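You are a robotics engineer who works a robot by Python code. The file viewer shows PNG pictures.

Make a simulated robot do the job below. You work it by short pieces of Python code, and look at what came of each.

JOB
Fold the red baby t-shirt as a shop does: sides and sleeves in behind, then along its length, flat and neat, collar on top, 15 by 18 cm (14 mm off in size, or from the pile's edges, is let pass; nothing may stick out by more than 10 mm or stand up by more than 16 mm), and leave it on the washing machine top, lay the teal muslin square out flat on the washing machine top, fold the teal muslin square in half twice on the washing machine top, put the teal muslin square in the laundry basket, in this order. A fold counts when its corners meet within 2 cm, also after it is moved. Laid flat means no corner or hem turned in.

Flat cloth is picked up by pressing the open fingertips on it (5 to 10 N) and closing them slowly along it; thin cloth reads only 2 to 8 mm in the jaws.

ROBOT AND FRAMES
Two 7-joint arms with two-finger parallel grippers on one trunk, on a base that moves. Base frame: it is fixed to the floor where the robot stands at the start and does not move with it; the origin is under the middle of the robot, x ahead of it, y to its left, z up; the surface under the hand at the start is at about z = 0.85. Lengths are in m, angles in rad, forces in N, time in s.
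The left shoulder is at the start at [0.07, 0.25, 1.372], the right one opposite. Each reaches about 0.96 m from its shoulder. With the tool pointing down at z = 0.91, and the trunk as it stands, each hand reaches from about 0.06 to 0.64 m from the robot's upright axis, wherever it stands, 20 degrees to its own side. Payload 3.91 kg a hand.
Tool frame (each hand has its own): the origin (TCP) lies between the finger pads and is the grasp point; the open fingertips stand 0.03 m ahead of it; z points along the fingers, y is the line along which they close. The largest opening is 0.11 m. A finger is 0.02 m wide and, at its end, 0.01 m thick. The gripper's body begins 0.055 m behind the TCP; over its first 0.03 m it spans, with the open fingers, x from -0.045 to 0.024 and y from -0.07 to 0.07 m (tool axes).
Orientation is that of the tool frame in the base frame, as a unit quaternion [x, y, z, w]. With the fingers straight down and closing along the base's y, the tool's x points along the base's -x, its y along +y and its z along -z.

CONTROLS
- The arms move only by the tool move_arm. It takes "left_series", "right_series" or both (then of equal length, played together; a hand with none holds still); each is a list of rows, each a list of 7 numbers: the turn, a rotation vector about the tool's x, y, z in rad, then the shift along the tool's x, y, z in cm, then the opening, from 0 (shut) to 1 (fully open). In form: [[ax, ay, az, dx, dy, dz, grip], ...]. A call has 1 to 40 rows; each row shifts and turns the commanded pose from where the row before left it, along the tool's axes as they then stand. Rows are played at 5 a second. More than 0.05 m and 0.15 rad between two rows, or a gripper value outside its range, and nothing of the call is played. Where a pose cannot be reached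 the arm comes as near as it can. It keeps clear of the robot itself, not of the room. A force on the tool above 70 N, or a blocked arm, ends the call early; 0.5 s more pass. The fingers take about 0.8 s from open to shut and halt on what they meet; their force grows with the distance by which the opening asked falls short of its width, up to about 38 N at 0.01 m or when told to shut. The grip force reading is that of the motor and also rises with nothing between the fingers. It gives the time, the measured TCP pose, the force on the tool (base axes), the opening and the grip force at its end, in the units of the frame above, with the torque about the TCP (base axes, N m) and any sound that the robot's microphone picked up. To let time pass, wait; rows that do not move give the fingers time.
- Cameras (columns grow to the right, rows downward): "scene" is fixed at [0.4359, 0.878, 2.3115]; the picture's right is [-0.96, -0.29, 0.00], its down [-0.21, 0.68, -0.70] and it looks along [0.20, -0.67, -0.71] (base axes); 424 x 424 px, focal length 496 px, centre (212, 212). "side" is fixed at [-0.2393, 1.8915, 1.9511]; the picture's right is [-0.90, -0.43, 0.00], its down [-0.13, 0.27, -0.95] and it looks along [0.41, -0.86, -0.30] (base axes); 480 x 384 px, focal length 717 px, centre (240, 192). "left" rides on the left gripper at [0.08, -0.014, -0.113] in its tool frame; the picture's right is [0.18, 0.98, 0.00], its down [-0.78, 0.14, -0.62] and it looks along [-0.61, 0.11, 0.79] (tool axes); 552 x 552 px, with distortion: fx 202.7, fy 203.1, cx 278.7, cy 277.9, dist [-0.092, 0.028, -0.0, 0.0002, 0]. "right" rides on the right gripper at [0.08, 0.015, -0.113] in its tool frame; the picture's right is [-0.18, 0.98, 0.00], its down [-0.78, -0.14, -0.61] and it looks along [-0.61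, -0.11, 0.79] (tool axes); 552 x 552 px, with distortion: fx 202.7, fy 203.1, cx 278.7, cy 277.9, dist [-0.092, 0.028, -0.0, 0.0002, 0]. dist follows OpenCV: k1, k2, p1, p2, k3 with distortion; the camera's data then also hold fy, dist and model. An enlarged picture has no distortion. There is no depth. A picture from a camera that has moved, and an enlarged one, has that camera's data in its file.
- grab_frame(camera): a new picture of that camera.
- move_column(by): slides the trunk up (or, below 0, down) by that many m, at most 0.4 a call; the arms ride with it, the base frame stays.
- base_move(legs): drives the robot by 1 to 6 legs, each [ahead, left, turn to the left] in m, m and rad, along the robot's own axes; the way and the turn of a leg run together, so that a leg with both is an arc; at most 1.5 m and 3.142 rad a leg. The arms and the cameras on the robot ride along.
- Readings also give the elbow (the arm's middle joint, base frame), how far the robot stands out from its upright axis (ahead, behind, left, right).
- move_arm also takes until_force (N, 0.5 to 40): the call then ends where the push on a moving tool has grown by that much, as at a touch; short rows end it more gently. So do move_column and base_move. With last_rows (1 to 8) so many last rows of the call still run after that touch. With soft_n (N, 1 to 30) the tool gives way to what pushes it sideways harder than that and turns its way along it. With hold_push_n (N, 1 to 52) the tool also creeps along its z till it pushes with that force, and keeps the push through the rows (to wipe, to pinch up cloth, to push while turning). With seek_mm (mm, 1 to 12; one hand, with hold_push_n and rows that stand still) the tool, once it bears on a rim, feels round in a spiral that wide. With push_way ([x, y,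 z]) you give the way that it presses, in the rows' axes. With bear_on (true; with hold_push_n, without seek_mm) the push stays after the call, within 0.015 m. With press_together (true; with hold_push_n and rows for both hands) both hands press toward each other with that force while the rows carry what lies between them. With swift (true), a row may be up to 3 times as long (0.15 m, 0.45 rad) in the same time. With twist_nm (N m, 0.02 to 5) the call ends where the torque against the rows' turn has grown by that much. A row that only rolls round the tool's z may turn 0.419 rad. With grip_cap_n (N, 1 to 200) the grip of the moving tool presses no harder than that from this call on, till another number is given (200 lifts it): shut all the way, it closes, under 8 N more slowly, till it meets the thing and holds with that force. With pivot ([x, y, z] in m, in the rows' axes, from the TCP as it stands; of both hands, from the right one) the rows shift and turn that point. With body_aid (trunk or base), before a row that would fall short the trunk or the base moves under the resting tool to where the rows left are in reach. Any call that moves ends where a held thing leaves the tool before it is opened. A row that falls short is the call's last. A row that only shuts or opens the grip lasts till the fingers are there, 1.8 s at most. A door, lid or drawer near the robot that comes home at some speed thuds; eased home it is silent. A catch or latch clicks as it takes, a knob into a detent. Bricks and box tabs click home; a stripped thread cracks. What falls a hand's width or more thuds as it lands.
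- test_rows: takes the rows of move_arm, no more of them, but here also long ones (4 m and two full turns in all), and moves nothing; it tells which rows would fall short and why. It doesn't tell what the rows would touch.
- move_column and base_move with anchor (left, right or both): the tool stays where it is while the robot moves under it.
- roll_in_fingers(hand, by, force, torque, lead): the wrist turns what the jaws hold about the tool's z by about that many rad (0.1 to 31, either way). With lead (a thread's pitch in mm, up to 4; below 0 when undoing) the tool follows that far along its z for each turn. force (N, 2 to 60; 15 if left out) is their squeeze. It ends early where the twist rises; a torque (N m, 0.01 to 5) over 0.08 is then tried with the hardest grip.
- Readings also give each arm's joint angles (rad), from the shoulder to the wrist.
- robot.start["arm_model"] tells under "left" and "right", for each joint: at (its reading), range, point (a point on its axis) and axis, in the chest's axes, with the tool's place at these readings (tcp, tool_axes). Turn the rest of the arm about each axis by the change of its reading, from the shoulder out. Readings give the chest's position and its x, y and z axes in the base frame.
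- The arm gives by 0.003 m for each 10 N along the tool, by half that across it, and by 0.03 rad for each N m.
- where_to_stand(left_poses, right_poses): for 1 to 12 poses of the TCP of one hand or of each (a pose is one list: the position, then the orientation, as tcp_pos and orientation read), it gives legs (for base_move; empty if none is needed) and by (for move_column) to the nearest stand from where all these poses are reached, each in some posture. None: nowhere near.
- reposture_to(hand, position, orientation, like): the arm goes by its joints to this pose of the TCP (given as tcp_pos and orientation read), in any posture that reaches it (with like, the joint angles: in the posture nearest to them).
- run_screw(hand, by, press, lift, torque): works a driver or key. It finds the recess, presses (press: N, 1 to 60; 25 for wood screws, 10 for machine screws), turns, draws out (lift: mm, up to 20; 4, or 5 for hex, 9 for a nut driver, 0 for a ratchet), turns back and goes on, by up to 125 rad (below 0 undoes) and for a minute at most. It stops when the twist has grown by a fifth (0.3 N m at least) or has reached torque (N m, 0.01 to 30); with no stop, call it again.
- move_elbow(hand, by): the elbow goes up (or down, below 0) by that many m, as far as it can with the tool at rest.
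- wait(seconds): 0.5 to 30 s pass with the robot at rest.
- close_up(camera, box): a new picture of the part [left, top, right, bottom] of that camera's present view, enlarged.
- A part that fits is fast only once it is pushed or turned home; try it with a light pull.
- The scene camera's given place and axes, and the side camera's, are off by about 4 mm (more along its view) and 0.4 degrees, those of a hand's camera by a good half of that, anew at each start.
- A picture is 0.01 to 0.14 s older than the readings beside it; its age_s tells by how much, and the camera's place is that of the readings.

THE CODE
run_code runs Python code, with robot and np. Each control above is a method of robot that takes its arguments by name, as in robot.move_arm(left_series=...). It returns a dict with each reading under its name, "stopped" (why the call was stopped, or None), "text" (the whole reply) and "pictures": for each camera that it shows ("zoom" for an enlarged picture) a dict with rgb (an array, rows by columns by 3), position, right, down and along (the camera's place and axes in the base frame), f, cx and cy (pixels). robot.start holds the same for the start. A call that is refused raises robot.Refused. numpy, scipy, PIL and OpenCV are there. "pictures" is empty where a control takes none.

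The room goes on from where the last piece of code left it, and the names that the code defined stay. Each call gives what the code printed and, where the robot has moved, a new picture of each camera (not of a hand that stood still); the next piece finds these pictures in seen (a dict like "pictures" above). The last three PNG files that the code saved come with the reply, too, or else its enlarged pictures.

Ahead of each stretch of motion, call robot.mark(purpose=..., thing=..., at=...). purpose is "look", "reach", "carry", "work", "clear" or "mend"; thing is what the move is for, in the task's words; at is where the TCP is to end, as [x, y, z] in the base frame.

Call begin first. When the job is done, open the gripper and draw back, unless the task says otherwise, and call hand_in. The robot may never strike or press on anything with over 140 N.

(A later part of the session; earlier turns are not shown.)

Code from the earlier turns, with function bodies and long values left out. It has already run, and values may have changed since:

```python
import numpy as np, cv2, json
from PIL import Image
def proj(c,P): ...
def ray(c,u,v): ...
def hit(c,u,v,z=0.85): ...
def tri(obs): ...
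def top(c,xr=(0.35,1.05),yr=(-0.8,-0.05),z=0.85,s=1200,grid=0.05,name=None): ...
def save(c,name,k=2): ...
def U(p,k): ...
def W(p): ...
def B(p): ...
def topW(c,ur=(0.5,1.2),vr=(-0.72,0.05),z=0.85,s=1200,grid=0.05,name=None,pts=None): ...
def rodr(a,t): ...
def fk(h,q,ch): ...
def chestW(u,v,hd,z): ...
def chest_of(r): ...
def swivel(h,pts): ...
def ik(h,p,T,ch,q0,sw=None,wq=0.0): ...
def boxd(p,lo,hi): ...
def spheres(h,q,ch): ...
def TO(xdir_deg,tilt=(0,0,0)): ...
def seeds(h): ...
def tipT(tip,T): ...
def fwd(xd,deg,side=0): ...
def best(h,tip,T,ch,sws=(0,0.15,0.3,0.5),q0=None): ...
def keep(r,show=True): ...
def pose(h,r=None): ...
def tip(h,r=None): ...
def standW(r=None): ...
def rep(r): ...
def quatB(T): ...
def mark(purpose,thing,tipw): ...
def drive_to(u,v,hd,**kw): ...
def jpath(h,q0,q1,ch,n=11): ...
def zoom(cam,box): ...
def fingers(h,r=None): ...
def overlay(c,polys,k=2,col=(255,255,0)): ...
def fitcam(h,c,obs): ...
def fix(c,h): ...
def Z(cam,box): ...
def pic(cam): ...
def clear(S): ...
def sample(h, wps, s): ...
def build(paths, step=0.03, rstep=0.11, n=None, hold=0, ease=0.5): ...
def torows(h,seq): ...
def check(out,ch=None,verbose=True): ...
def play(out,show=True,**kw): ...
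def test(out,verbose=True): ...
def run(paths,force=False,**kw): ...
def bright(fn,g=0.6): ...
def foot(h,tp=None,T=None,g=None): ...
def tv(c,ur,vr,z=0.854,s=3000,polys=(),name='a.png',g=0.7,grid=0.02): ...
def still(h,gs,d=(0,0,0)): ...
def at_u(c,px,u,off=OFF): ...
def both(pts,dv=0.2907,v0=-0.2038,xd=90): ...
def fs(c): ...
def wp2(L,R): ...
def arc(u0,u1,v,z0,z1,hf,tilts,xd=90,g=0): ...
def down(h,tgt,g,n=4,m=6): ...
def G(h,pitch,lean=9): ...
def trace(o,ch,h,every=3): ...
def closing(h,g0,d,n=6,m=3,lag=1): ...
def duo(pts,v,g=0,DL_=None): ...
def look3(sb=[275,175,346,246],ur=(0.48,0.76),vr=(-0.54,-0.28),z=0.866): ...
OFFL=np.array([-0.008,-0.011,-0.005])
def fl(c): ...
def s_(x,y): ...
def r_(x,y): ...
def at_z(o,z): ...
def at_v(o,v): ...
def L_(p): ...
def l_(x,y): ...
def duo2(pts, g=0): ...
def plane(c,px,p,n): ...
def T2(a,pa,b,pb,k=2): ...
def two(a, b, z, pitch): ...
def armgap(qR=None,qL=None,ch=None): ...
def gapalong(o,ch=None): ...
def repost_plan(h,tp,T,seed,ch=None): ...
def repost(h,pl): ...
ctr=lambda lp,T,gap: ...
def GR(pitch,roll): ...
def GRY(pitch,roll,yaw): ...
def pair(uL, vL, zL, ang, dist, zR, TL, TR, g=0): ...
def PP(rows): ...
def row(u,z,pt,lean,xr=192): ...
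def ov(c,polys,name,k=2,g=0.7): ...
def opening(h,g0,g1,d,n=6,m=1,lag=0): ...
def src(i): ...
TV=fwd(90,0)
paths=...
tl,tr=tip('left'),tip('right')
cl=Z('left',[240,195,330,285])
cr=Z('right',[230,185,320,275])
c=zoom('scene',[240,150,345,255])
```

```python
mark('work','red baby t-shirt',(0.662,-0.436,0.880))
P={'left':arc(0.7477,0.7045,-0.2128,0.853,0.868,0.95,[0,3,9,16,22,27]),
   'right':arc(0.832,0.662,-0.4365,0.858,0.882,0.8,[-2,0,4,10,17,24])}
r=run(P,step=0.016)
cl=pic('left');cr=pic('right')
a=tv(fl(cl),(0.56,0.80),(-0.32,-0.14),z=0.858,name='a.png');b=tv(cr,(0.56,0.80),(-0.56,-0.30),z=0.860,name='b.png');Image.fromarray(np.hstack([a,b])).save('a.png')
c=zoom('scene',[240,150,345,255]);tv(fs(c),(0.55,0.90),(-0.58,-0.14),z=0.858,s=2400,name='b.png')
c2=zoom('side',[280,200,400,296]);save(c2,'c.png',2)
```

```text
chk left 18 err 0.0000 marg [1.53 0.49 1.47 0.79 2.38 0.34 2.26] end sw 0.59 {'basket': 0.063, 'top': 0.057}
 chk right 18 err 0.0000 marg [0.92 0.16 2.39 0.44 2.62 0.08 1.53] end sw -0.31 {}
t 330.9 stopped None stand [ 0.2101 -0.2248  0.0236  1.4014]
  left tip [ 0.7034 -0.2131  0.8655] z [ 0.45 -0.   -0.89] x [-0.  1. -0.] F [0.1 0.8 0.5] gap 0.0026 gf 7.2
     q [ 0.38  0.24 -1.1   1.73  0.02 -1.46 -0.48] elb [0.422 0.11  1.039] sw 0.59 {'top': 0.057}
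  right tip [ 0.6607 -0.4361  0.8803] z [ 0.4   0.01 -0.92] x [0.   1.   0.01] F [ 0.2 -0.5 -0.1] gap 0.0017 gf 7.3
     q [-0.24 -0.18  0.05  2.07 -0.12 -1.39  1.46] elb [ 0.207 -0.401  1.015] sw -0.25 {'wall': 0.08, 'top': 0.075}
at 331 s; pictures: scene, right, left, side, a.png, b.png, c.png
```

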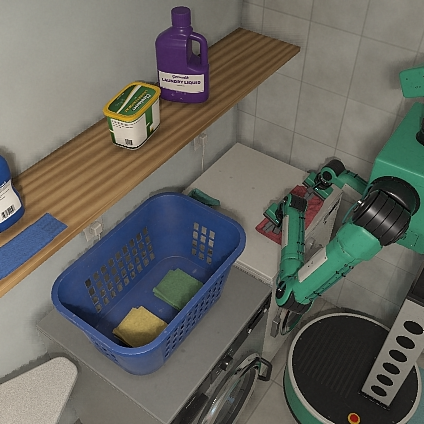

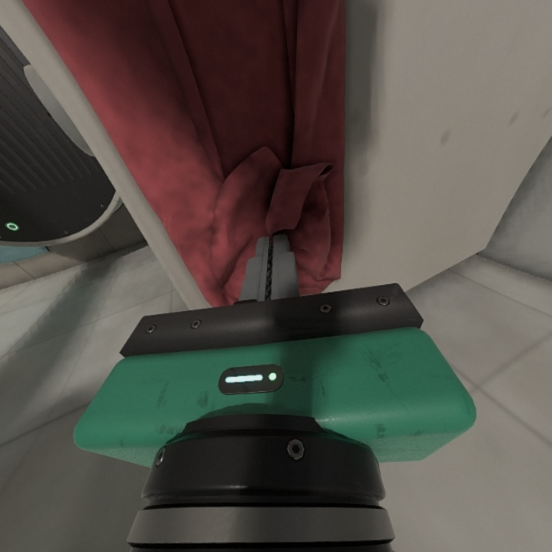

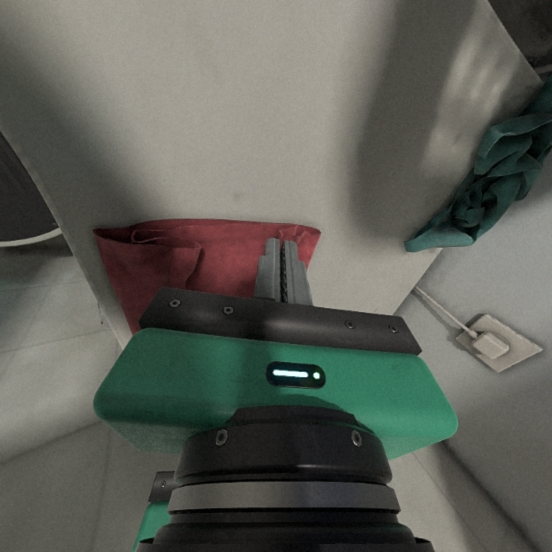

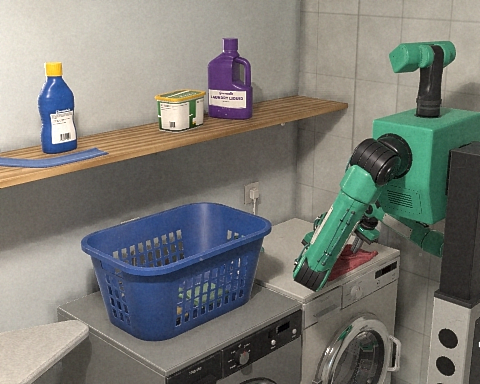

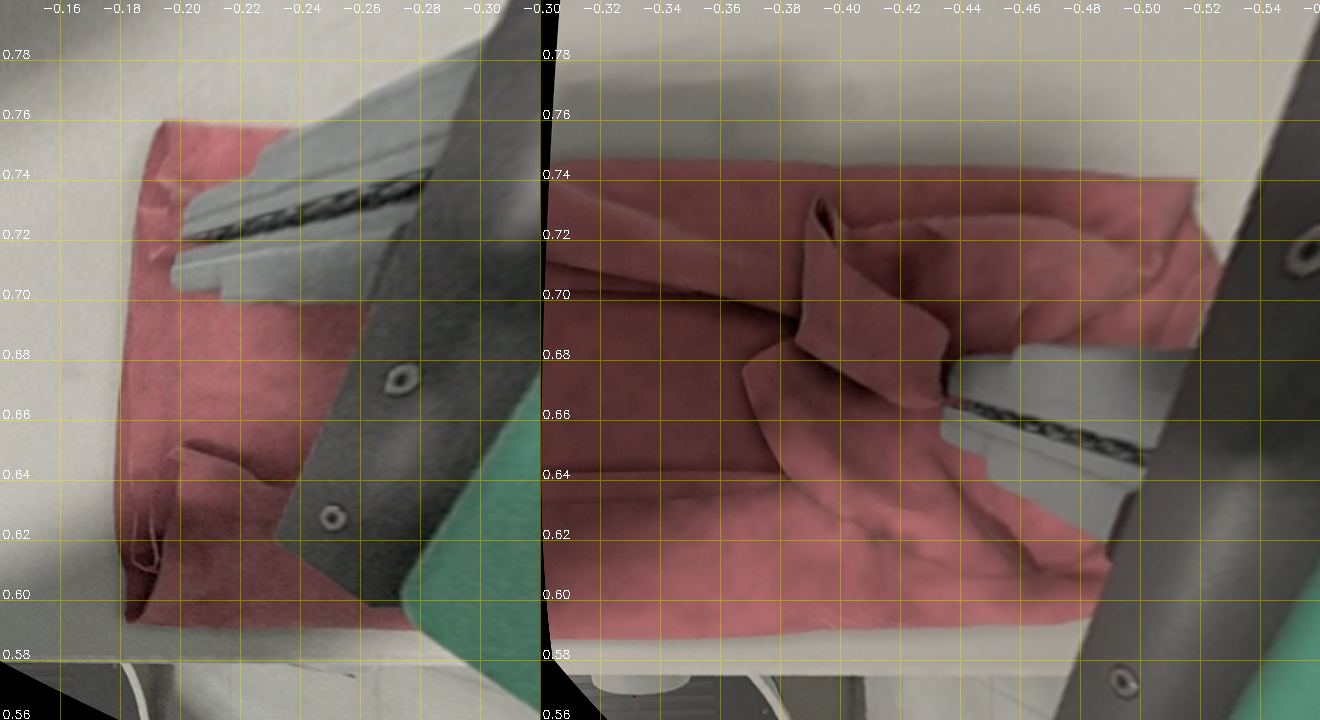

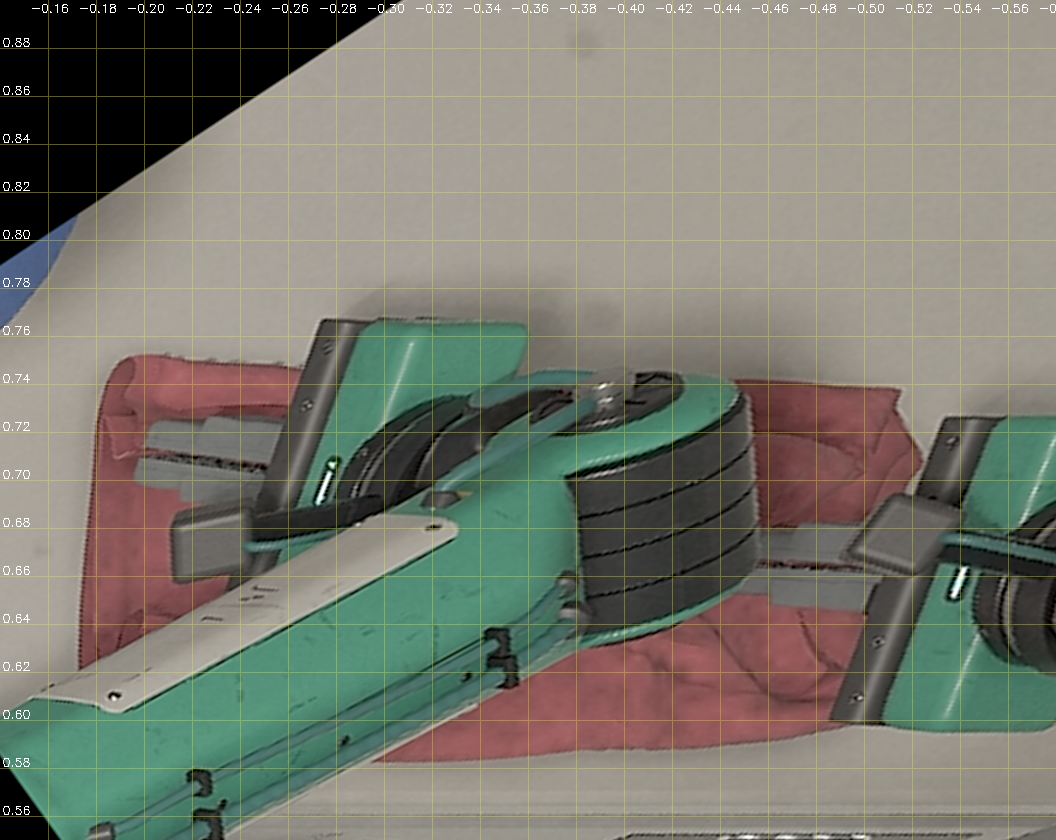

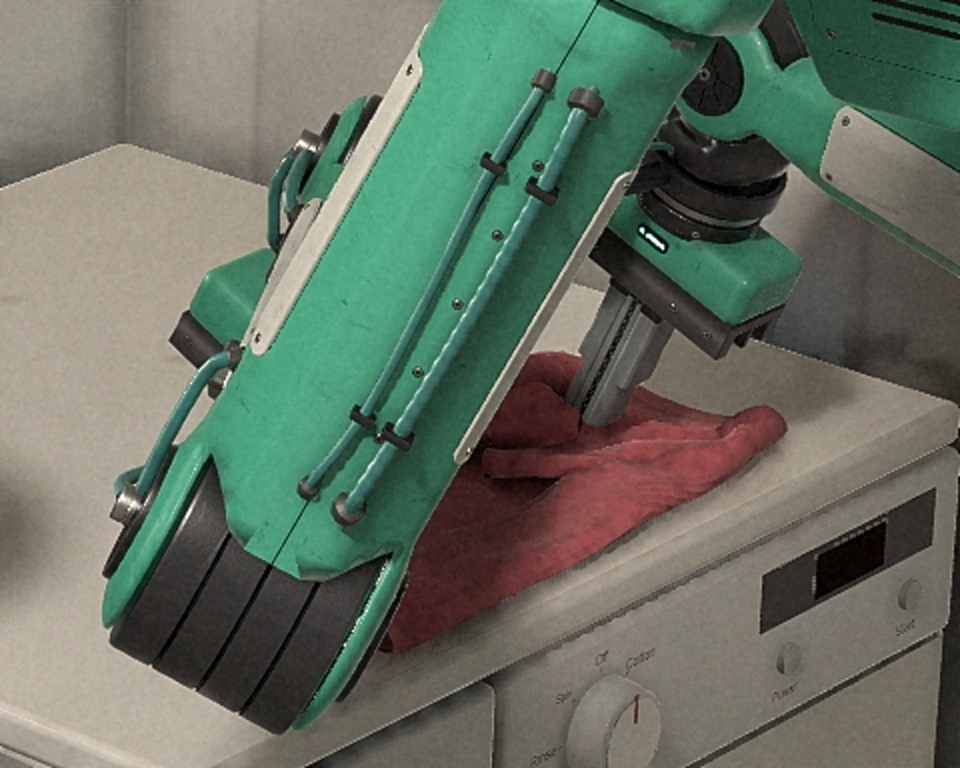

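```python
r=run({'left':[((0.688,-0.2128,0.872),fwd(90,32),0),((0.672,-0.2128,0.870),fwd(90,36),0)],
       'right':[((0.657,-0.4365,0.886),fwd(90,32),0),((0.653,-0.4365,0.886),fwd(90,40),0)]},step=0.010,rstep=0.08)
def lk(ur=(0.56,0.80)):
    cl=pic('left');cr=pic('right')
    a=tv(fl(cl),ur,(-0.32,-0.14),z=0.858,name='a.png');b=tv(cr,ur,(-0.56,-0.26),z=0.860,name='b.png');Image.fromarray(np.hstack([a,b])).save('a.png')
    c=zoom('scene',[240,150,345,255]);tv(fs(c),(0.55,0.82),(-0.58,-0.14),z=0.858,s=2400,name='b.png')
    cl=Z('left',[170,160,350,340]);cr=Z('right',[190,100,400,310])
    Image.fromarray(cv2.resize(np.hstack([cl['rgb'],cr['rgb']]),None,fx=1.4,fy=1.4)).save('c.png');bright('c.png',0.6)
lk()
```

```text
chk left 5 err 0.0000 marg [1.45 0.65 1.39 0.7  2.67 0.55 2.53] end sw 0.55 {'top': 0.045}
 chk right 5 err 0.0000 marg [0.74 0.22 2.52 0.41 2.75 0.66 1.54] end sw -0.26 {'top': 0.055}
t 333.0 stopped None stand [ 0.2101 -0.2248  0.0236  1.4019]
  left tip [ 0.6725 -0.2121  0.8704] z [ 0.59  0.   -0.81] x [-0.  1.  0.] F [-0.2  0.3  0.7] gap 0.0026 gf 7.1
     q [ 0.3   0.28 -1.17  1.82 -0.19 -1.42 -0.38] elb [0.392 0.125 1.032] sw 0.55 {'top': 0.046}
  right tip [ 0.653  -0.4377  0.8853] z [ 0.65 -0.01 -0.76] x [ 0.  1. -0.] F [ 0.3 -1.2 -0.4] gap 0.0017 gf 7.1
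     q [-0.42 -0.16  0.02  2.11 -0.08 -0.98  1.48] elb [ 0.14  -0.41   1.034] sw -0.26 {'wall': 0.08, 'top': 0.055}
at 335 s; pictures: scene, right, left, side, a.png, b.png, c.png
```

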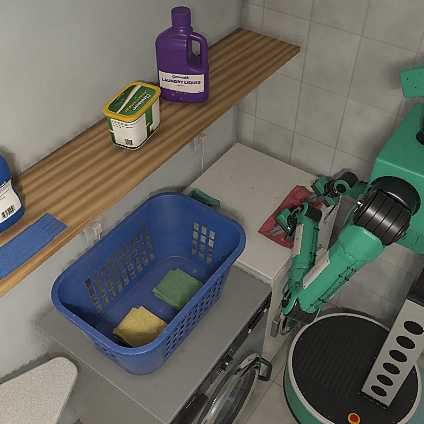

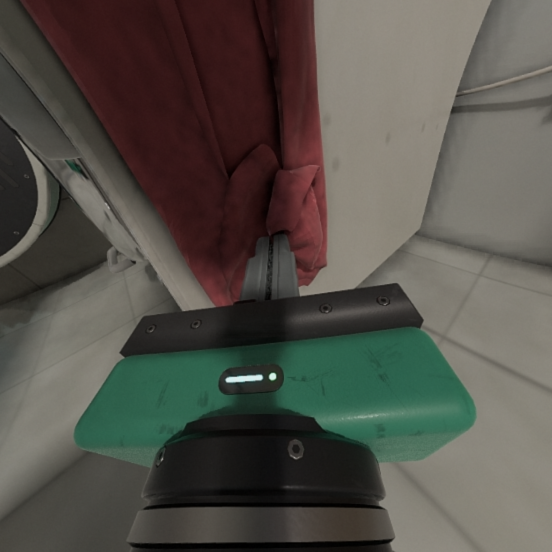

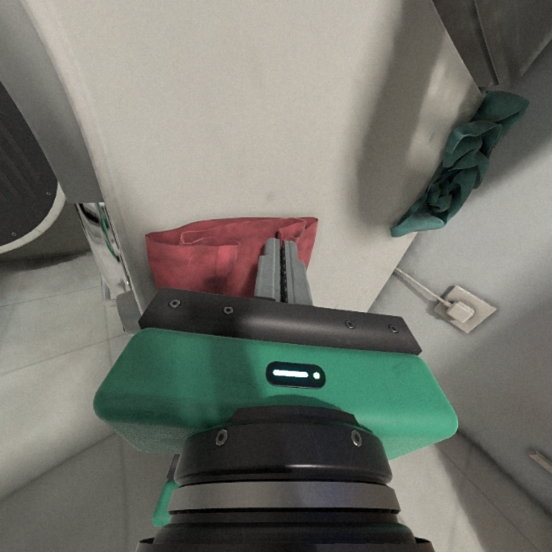

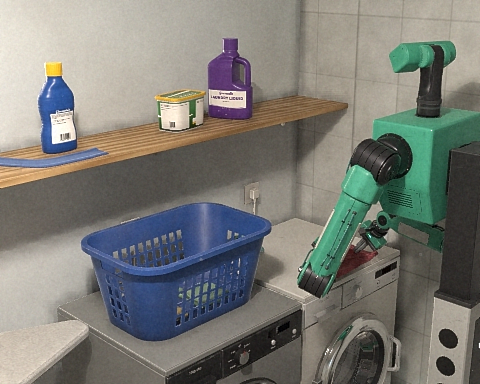

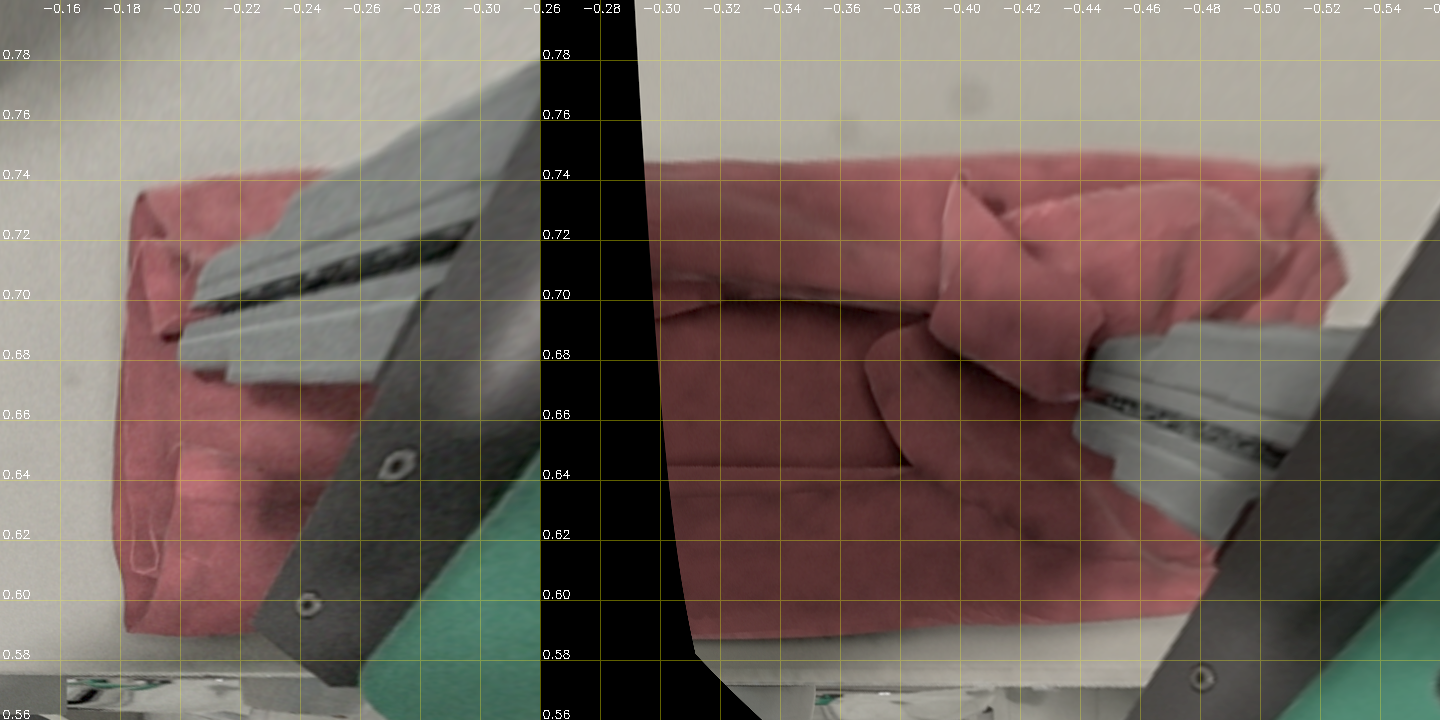

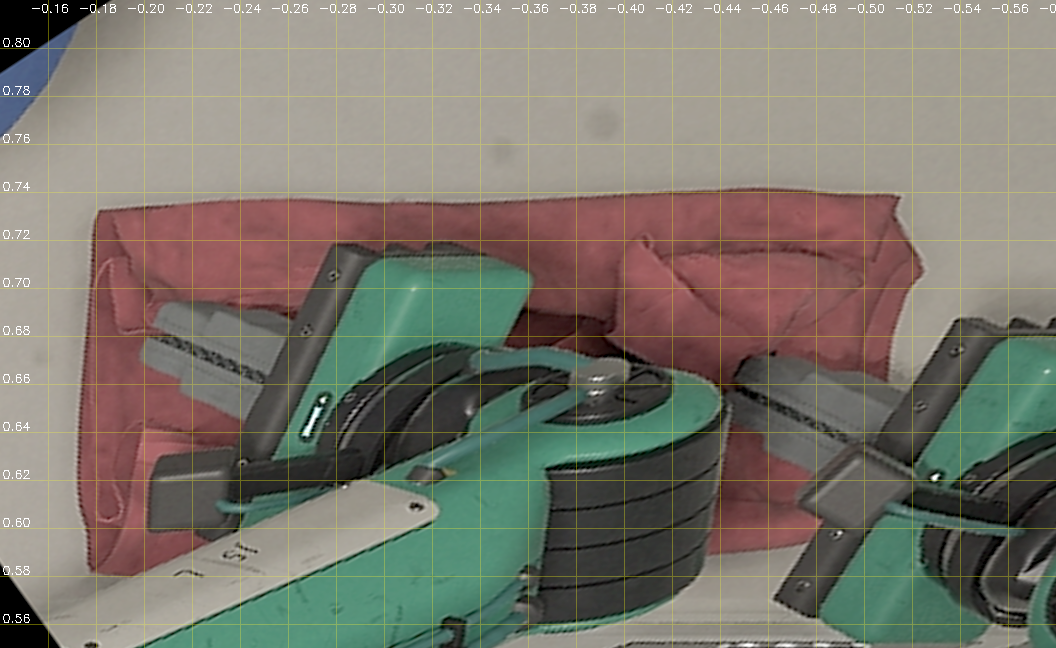

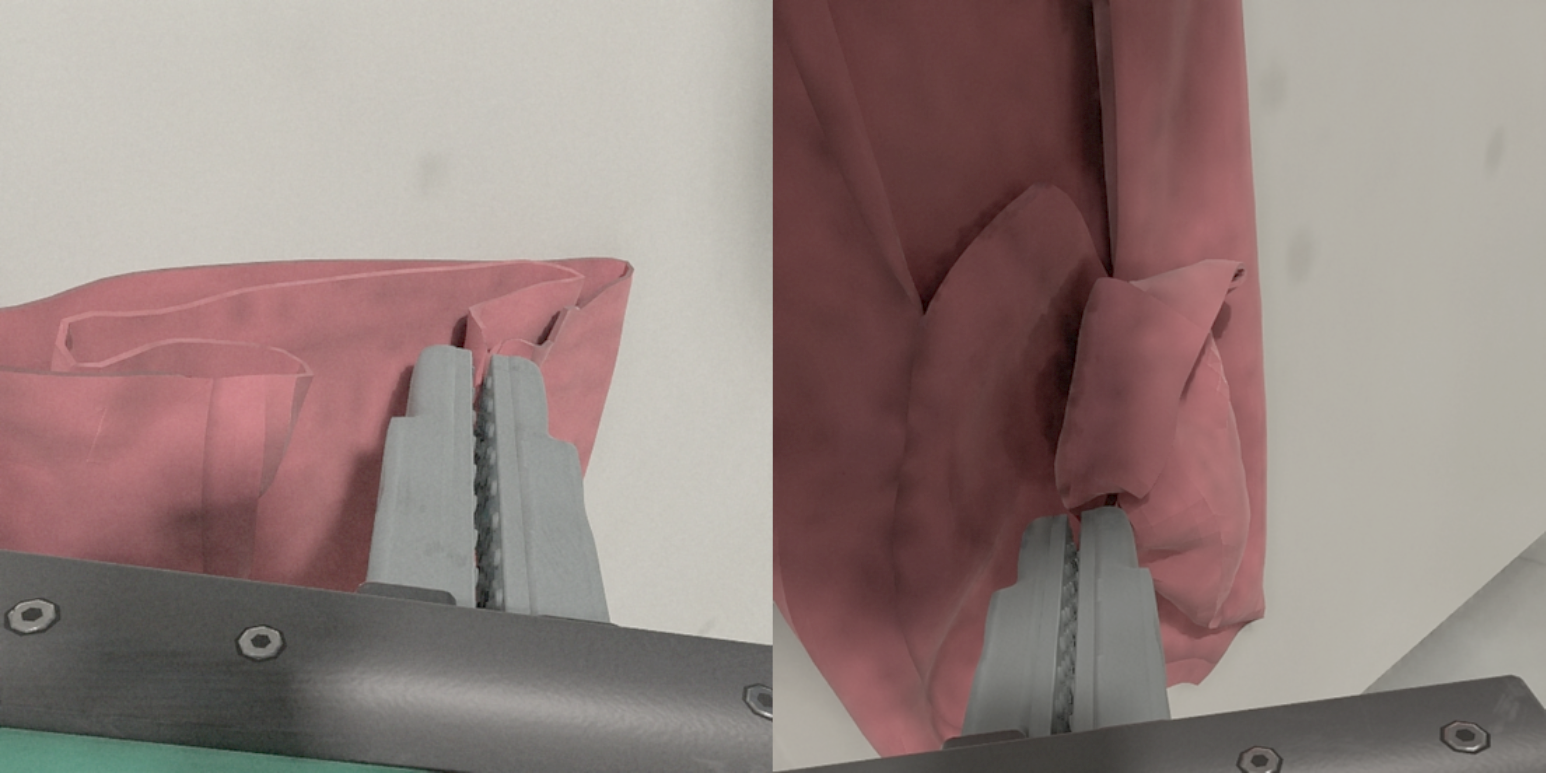

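```python
pl,pr=tip('left'),tip('right')
mark('clear','red baby t-shirt',(0.62,-0.45,0.96))
paths={'left':[(pl+[-0.005,0,0.002],fwd(90,36),0.003),(pl+[-0.016,0,0.012],fwd(90,33),0.028),(pl+[-0.034,0,0.038],fwd(90,25),0.032),(pl+[-0.035,0.04,0.085],fwd(90,16),0.032)],
       'right':[(pr+[-0.004,0,0.002],fwd(90,40),0.003),(pr+[-0.016,0,0.011],fwd(90,36),0.030),(pr+[-0.034,0,0.036],fwd(90,26),0.036),(pr+[-0.025,-0.005,0.075],fwd(100,16),0.036)]}
r=run(paths,step=0.010,hold=1)
lk()
```

```text
chk left 15 err 0.0000 marg [1.45 0.66 1.39 0.47 2.62 0.18 2.46] end sw 0.55 {'top': 0.047}
 chk right 15 err 0.0000 marg [0.73 0.22 2.54 0.25 2.74 0.2  1.52] end sw -0.15 {'top': 0.057}
t 338.4 stopped None stand [ 0.2101 -0.2248  0.0236  1.4021]
  left tip [ 0.6375 -0.1724  0.9555] z [ 0.28  0.   -0.96] x [0. 1. 0.] F [-0.7  0.5  0.1] gap 0.0325 gf 0.1
     q [ 0.35  0.3  -0.98  2.06  0.23 -1.82 -0.54] elb [0.411 0.136 1.043] sw 0.55 {}
  right tip [ 0.6282 -0.4428  0.961 ] z [ 0.27  0.   -0.96] x [-0.17  0.98 -0.05] F [ 0.2 -0.3 -0.3] gap 0.0348 gf 0.1
     q [-0.17 -0.09 -0.01  2.26 -0.1  -1.82  1.37] elb [ 0.236 -0.435  1.006] sw -0.12 {}
at 338 s; pictures: scene, right, left, side, a.png, b.png, c.png
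```

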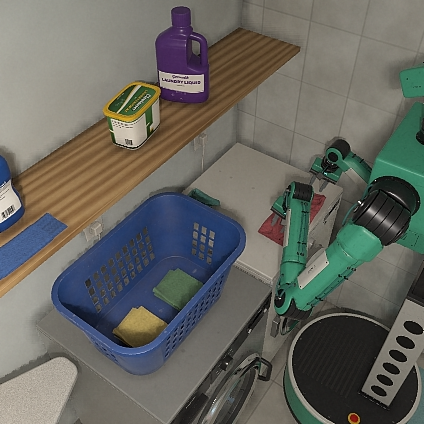

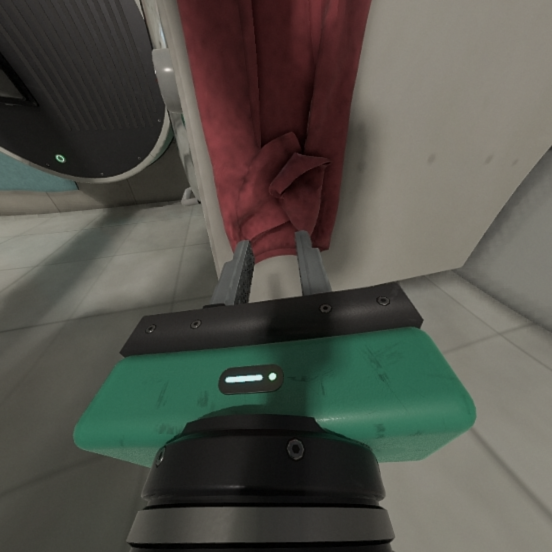

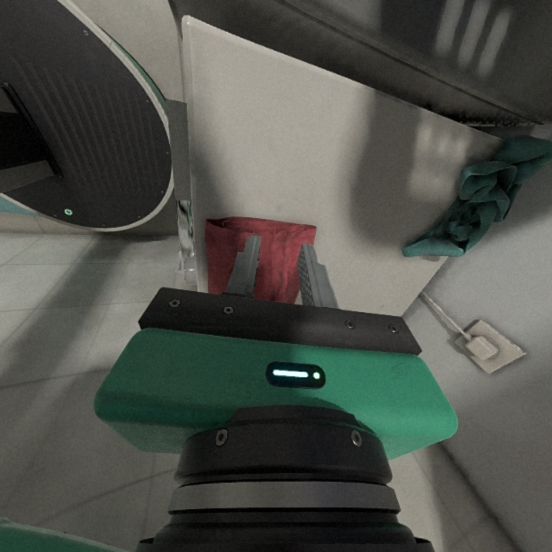

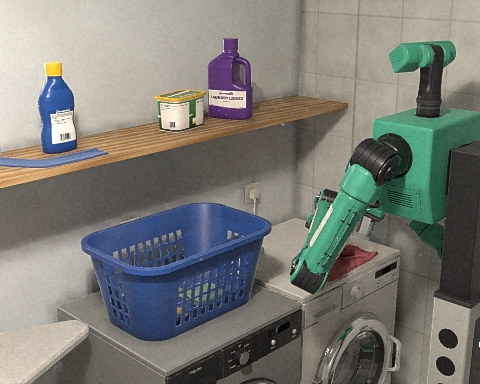

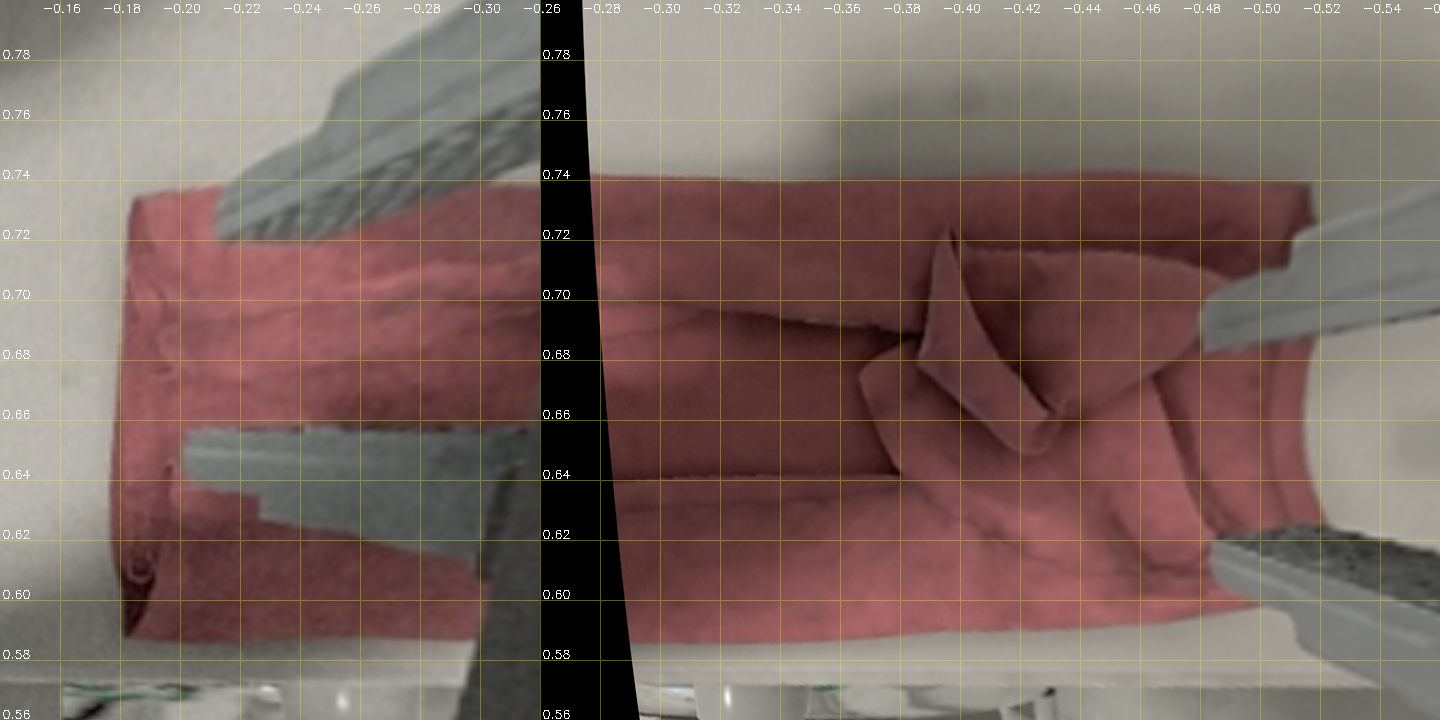

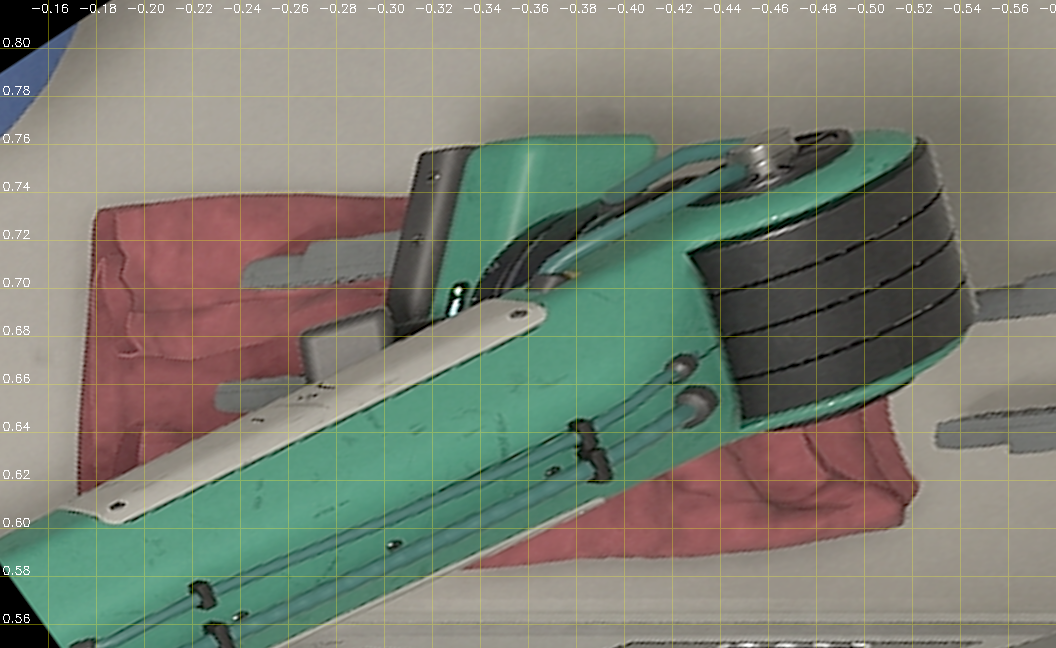

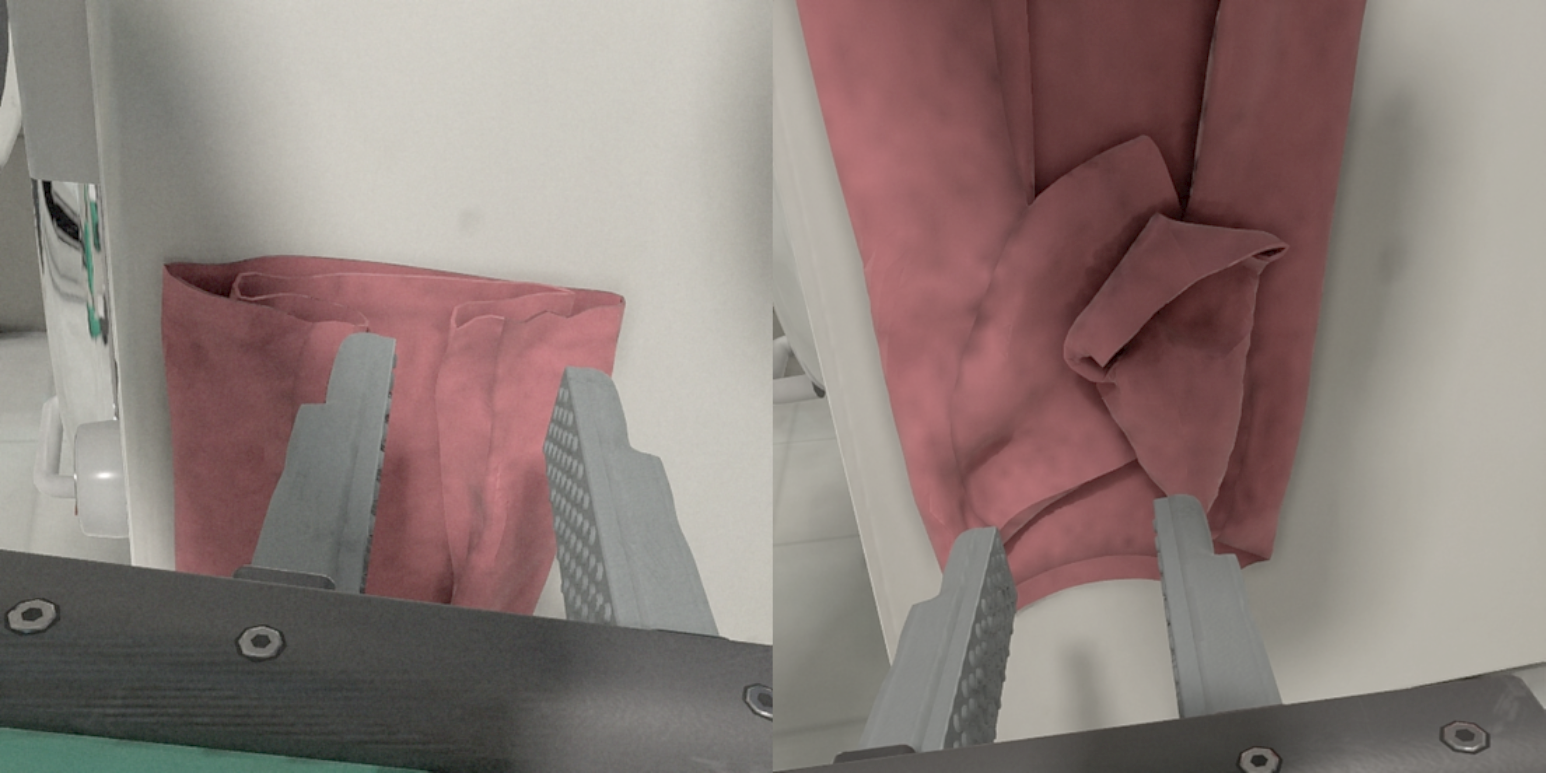

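```python
cA=Z('right',[250,130,360,240]);save(cA,'a.png',2);bright('a.png',0.55)
c2=zoom('side',[320,225,390,281]);save(c2,'b.png',2)
print(W(cA['position']))
```

```text
[ 0.5941 -0.3626  1.099 ]
at 338 s; pictures: a.png, b.png
```

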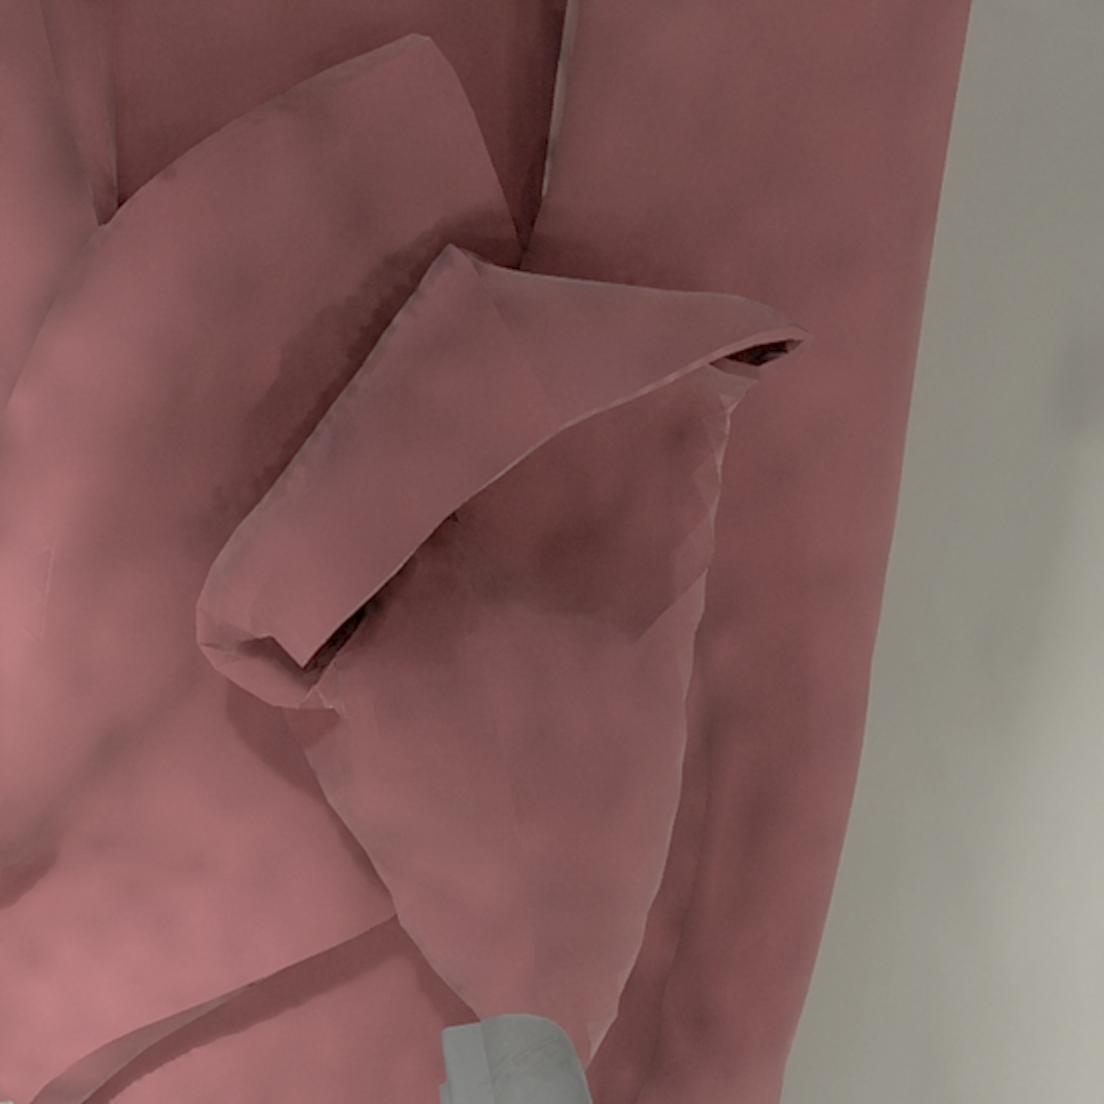

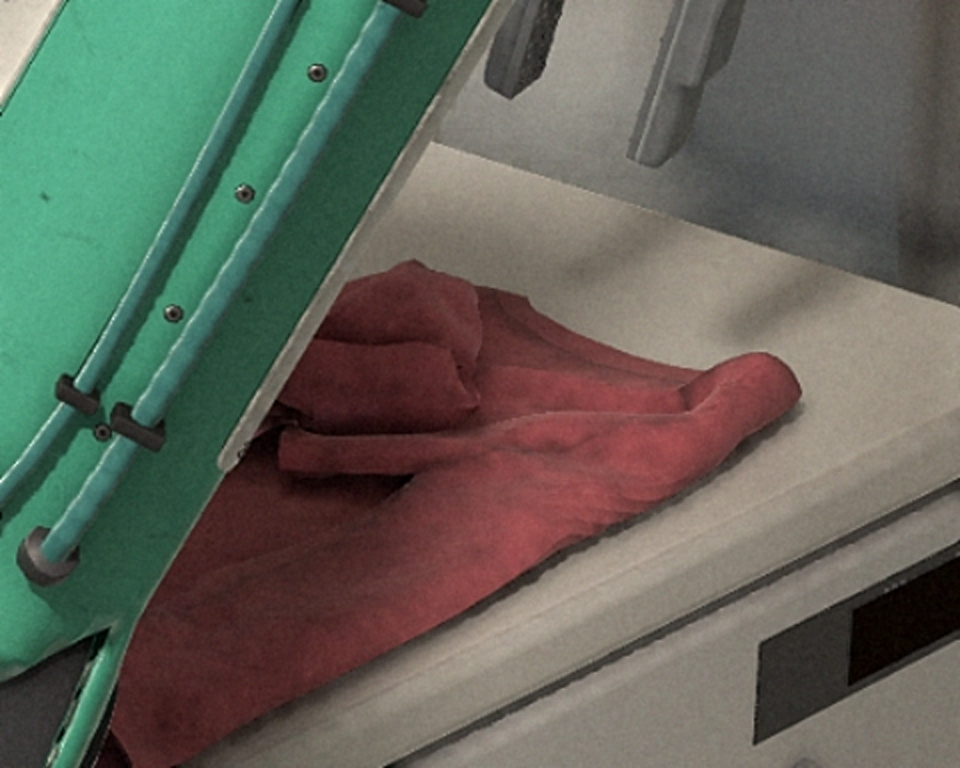

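```python
cS=fs(c2)
print('roll corner',T2(cA,(200,640),cS,(478,402)))
print('cuff top corner',T2(cA,(305,665),cS,(447,347)))
print('near sleeve low corner',T2(cA,(420,36),cS,(282,450)))
print('roll other end',T2(cA,(452,245),cS,(280,395)))
print('peak',T2(cA,(590,1055),cS,(413,262)), T2(cA,(665,850),cS,(413,262)))
for z in (0.87,0.88,0.89):
    print(z,[W(hit(cA,*U(p,2),z=z)).round(3)[:2].tolist() for p in [(805,335),(560,428),(305,665),(452,245),(200,640),(560,600)]])
```

```text
roll corner (array([ 0.6457, -0.4231,  0.8723]), 2.0)
cuff top corner (array([ 0.6553, -0.4223,  0.8865]), 0.3)
near sleeve low corner (array([ 0.6722, -0.3671,  0.8668]), 2.0)
roll other end (array([ 0.6785, -0.3823,  0.8753]), 8.6)
peak (array([ 0.6996, -0.4738,  0.8845]), 9.0) (array([ 0.6914, -0.4457,  0.8974]), 10.6)
0.87 [[0.72, -0.395], [0.691, -0.403], [0.66, -0.427], [0.676, -0.385], [0.647, -0.423], [0.692, -0.422]]
0.88 [[0.715, -0.393], [0.686, -0.401], [0.657, -0.424], [0.673, -0.384], [0.645, -0.421], [0.688, -0.419]]
0.89 [[0.709, -0.392], [0.682, -0.4], [0.654, -0.421], [0.669, -0.383], [0.642, -0.418], [0.684, -0.417]]
at 338 s; pictures: none, as the robot has not moved
```

```python
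TS=fwd(143,-1,8)
mark('mend','red baby t-shirt',(0.635,-0.392,0.876))
r=run({'right':[((0.675,-0.436,0.935),fwd(128,5,5),0.028),((0.697,-0.429,0.895),TS,0.024),((0.697,-0.428,0.873),TS,0.024)]},step=0.02)
cr=Z('right',[180,130,380,330]);save(cr,'a.png',1.7);bright('a.png',0.55)
c2=zoom('side',[320,225,390,281]);save(c2,'b.png',2)
```

```text
chk right 11 err 0.0000 marg [1.01 0.33 2.48 0.28 2.6  0.06 1.67] end sw 0.13 {'wall': 0.044}
t 341.1 stopped None stand [ 0.2101 -0.2248  0.0236  1.4014]
  left tip [ 0.6377 -0.1727  0.9553] z [ 0.28  0.   -0.96] x [-0.  1.  0.] F [-0.6  0.2  0.6] gap 0.0325 gf 0.1
     q [ 0.35  0.3  -0.98  2.06  0.23 -1.83 -0.54] elb [0.411 0.136 1.042] sw 0.55 {}
  right tip [ 0.6968 -0.4283  0.8726] z [-0.02  0.14 -0.99] x [-0.8   0.59  0.1 ] F [0.1 0.3 0.9] gap 0.0238 gf 0.0
     q [ 0.09  0.1  -0.1   1.78  0.26 -1.85  0.83] elb [ 0.34  -0.509  1.007] sw 0.14 {'wall': 0.042}
at 341 s; pictures: scene, right, side, a.png, b.png
```

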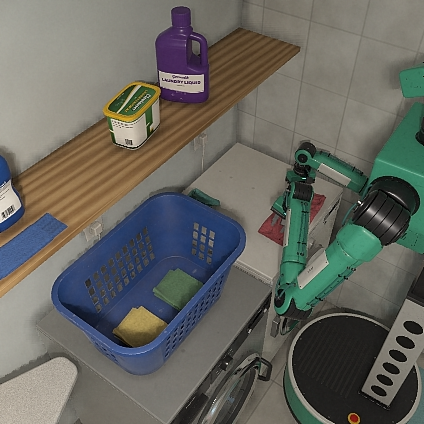

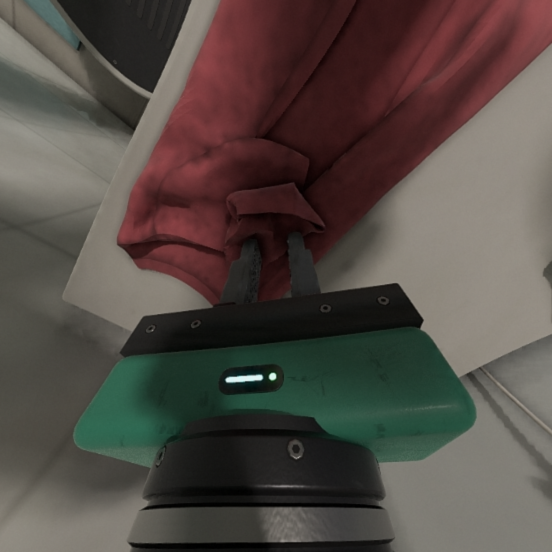

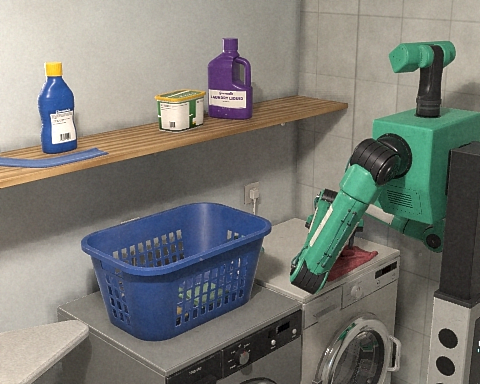

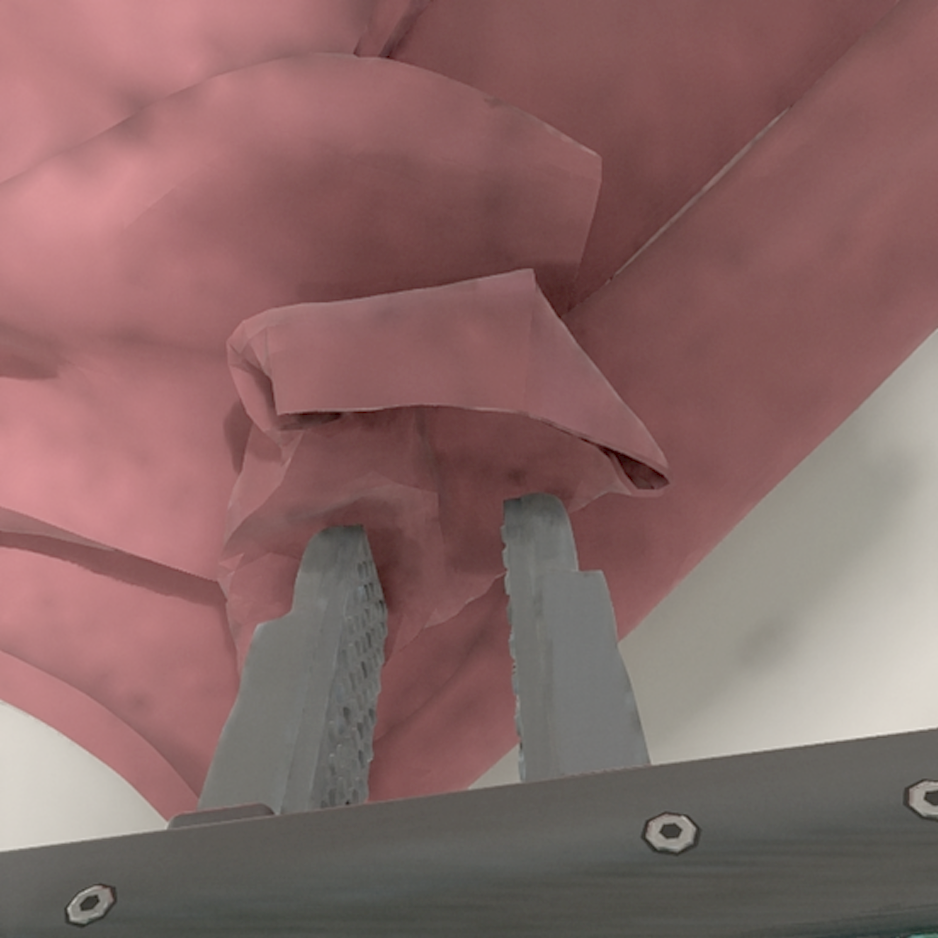

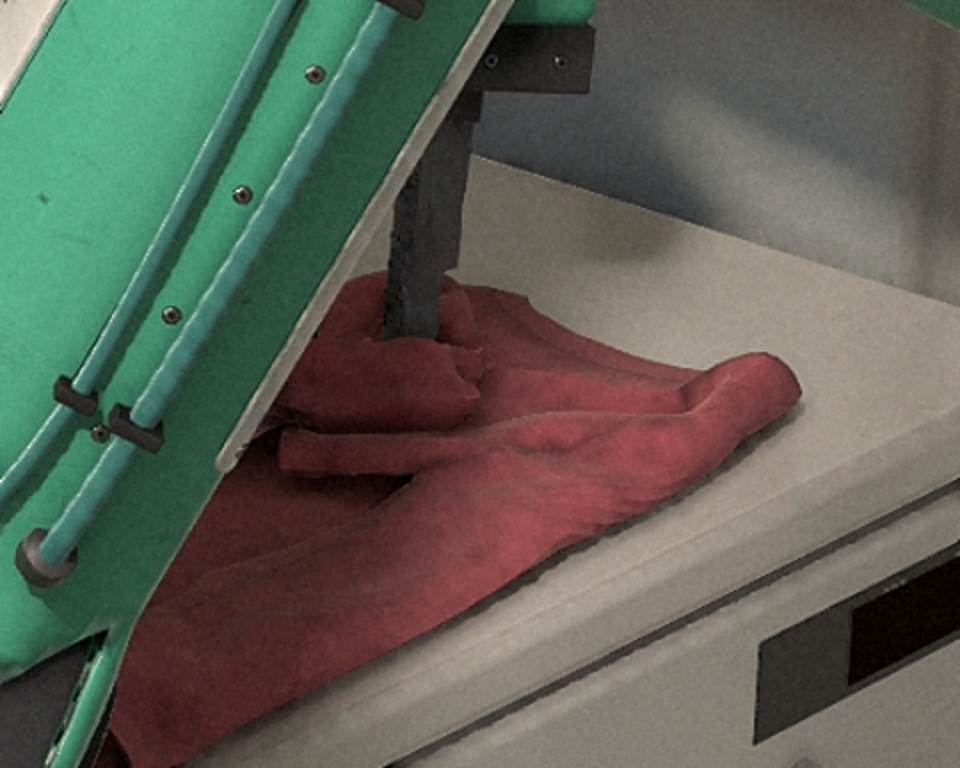

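```python
r=run({'right':[((0.678,-0.418,0.875),TS,0.024),((0.655,-0.408,0.879),TS,0.024)]},step=0.010)
cr=Z('right',[180,130,380,330]);save(cr,'a.png',1.7);bright('a.png',0.55)
c2=zoom('side',[320,225,390,281]);save(c2,'b.png',2)
```

```text
chk right 6 err 0.0000 marg [1.15 0.48 2.44 0.62 2.61 0.14 2.14] end sw 0.10 {'wall': 0.043}
t 342.6 stopped None stand [ 0.2101 -0.2248  0.0236  1.4013]
  left tip [ 0.6376 -0.1726  0.9553] z [ 0.28  0.   -0.96] x [-0.  1.  0.] F [-0.6  0.2  0.5] gap 0.0325 gf 0.0
     q [ 0.35  0.3  -0.98  2.06  0.23 -1.83 -0.54] elb [0.411 0.136 1.042] sw 0.55 {}
  right tip [ 0.655  -0.4079  0.879 ] z [-0.01  0.14 -0.99] x [-0.8   0.59  0.09] F [0.  0.2 0. ] gap 0.0238 gf 0.0
     q [-0.    0.08 -0.13  1.9   0.23 -1.87  0.87] elb [ 0.303 -0.501  1.003] sw 0.10 {'wall': 0.05}
at 343 s; pictures: scene, right, side, a.png, b.png
```

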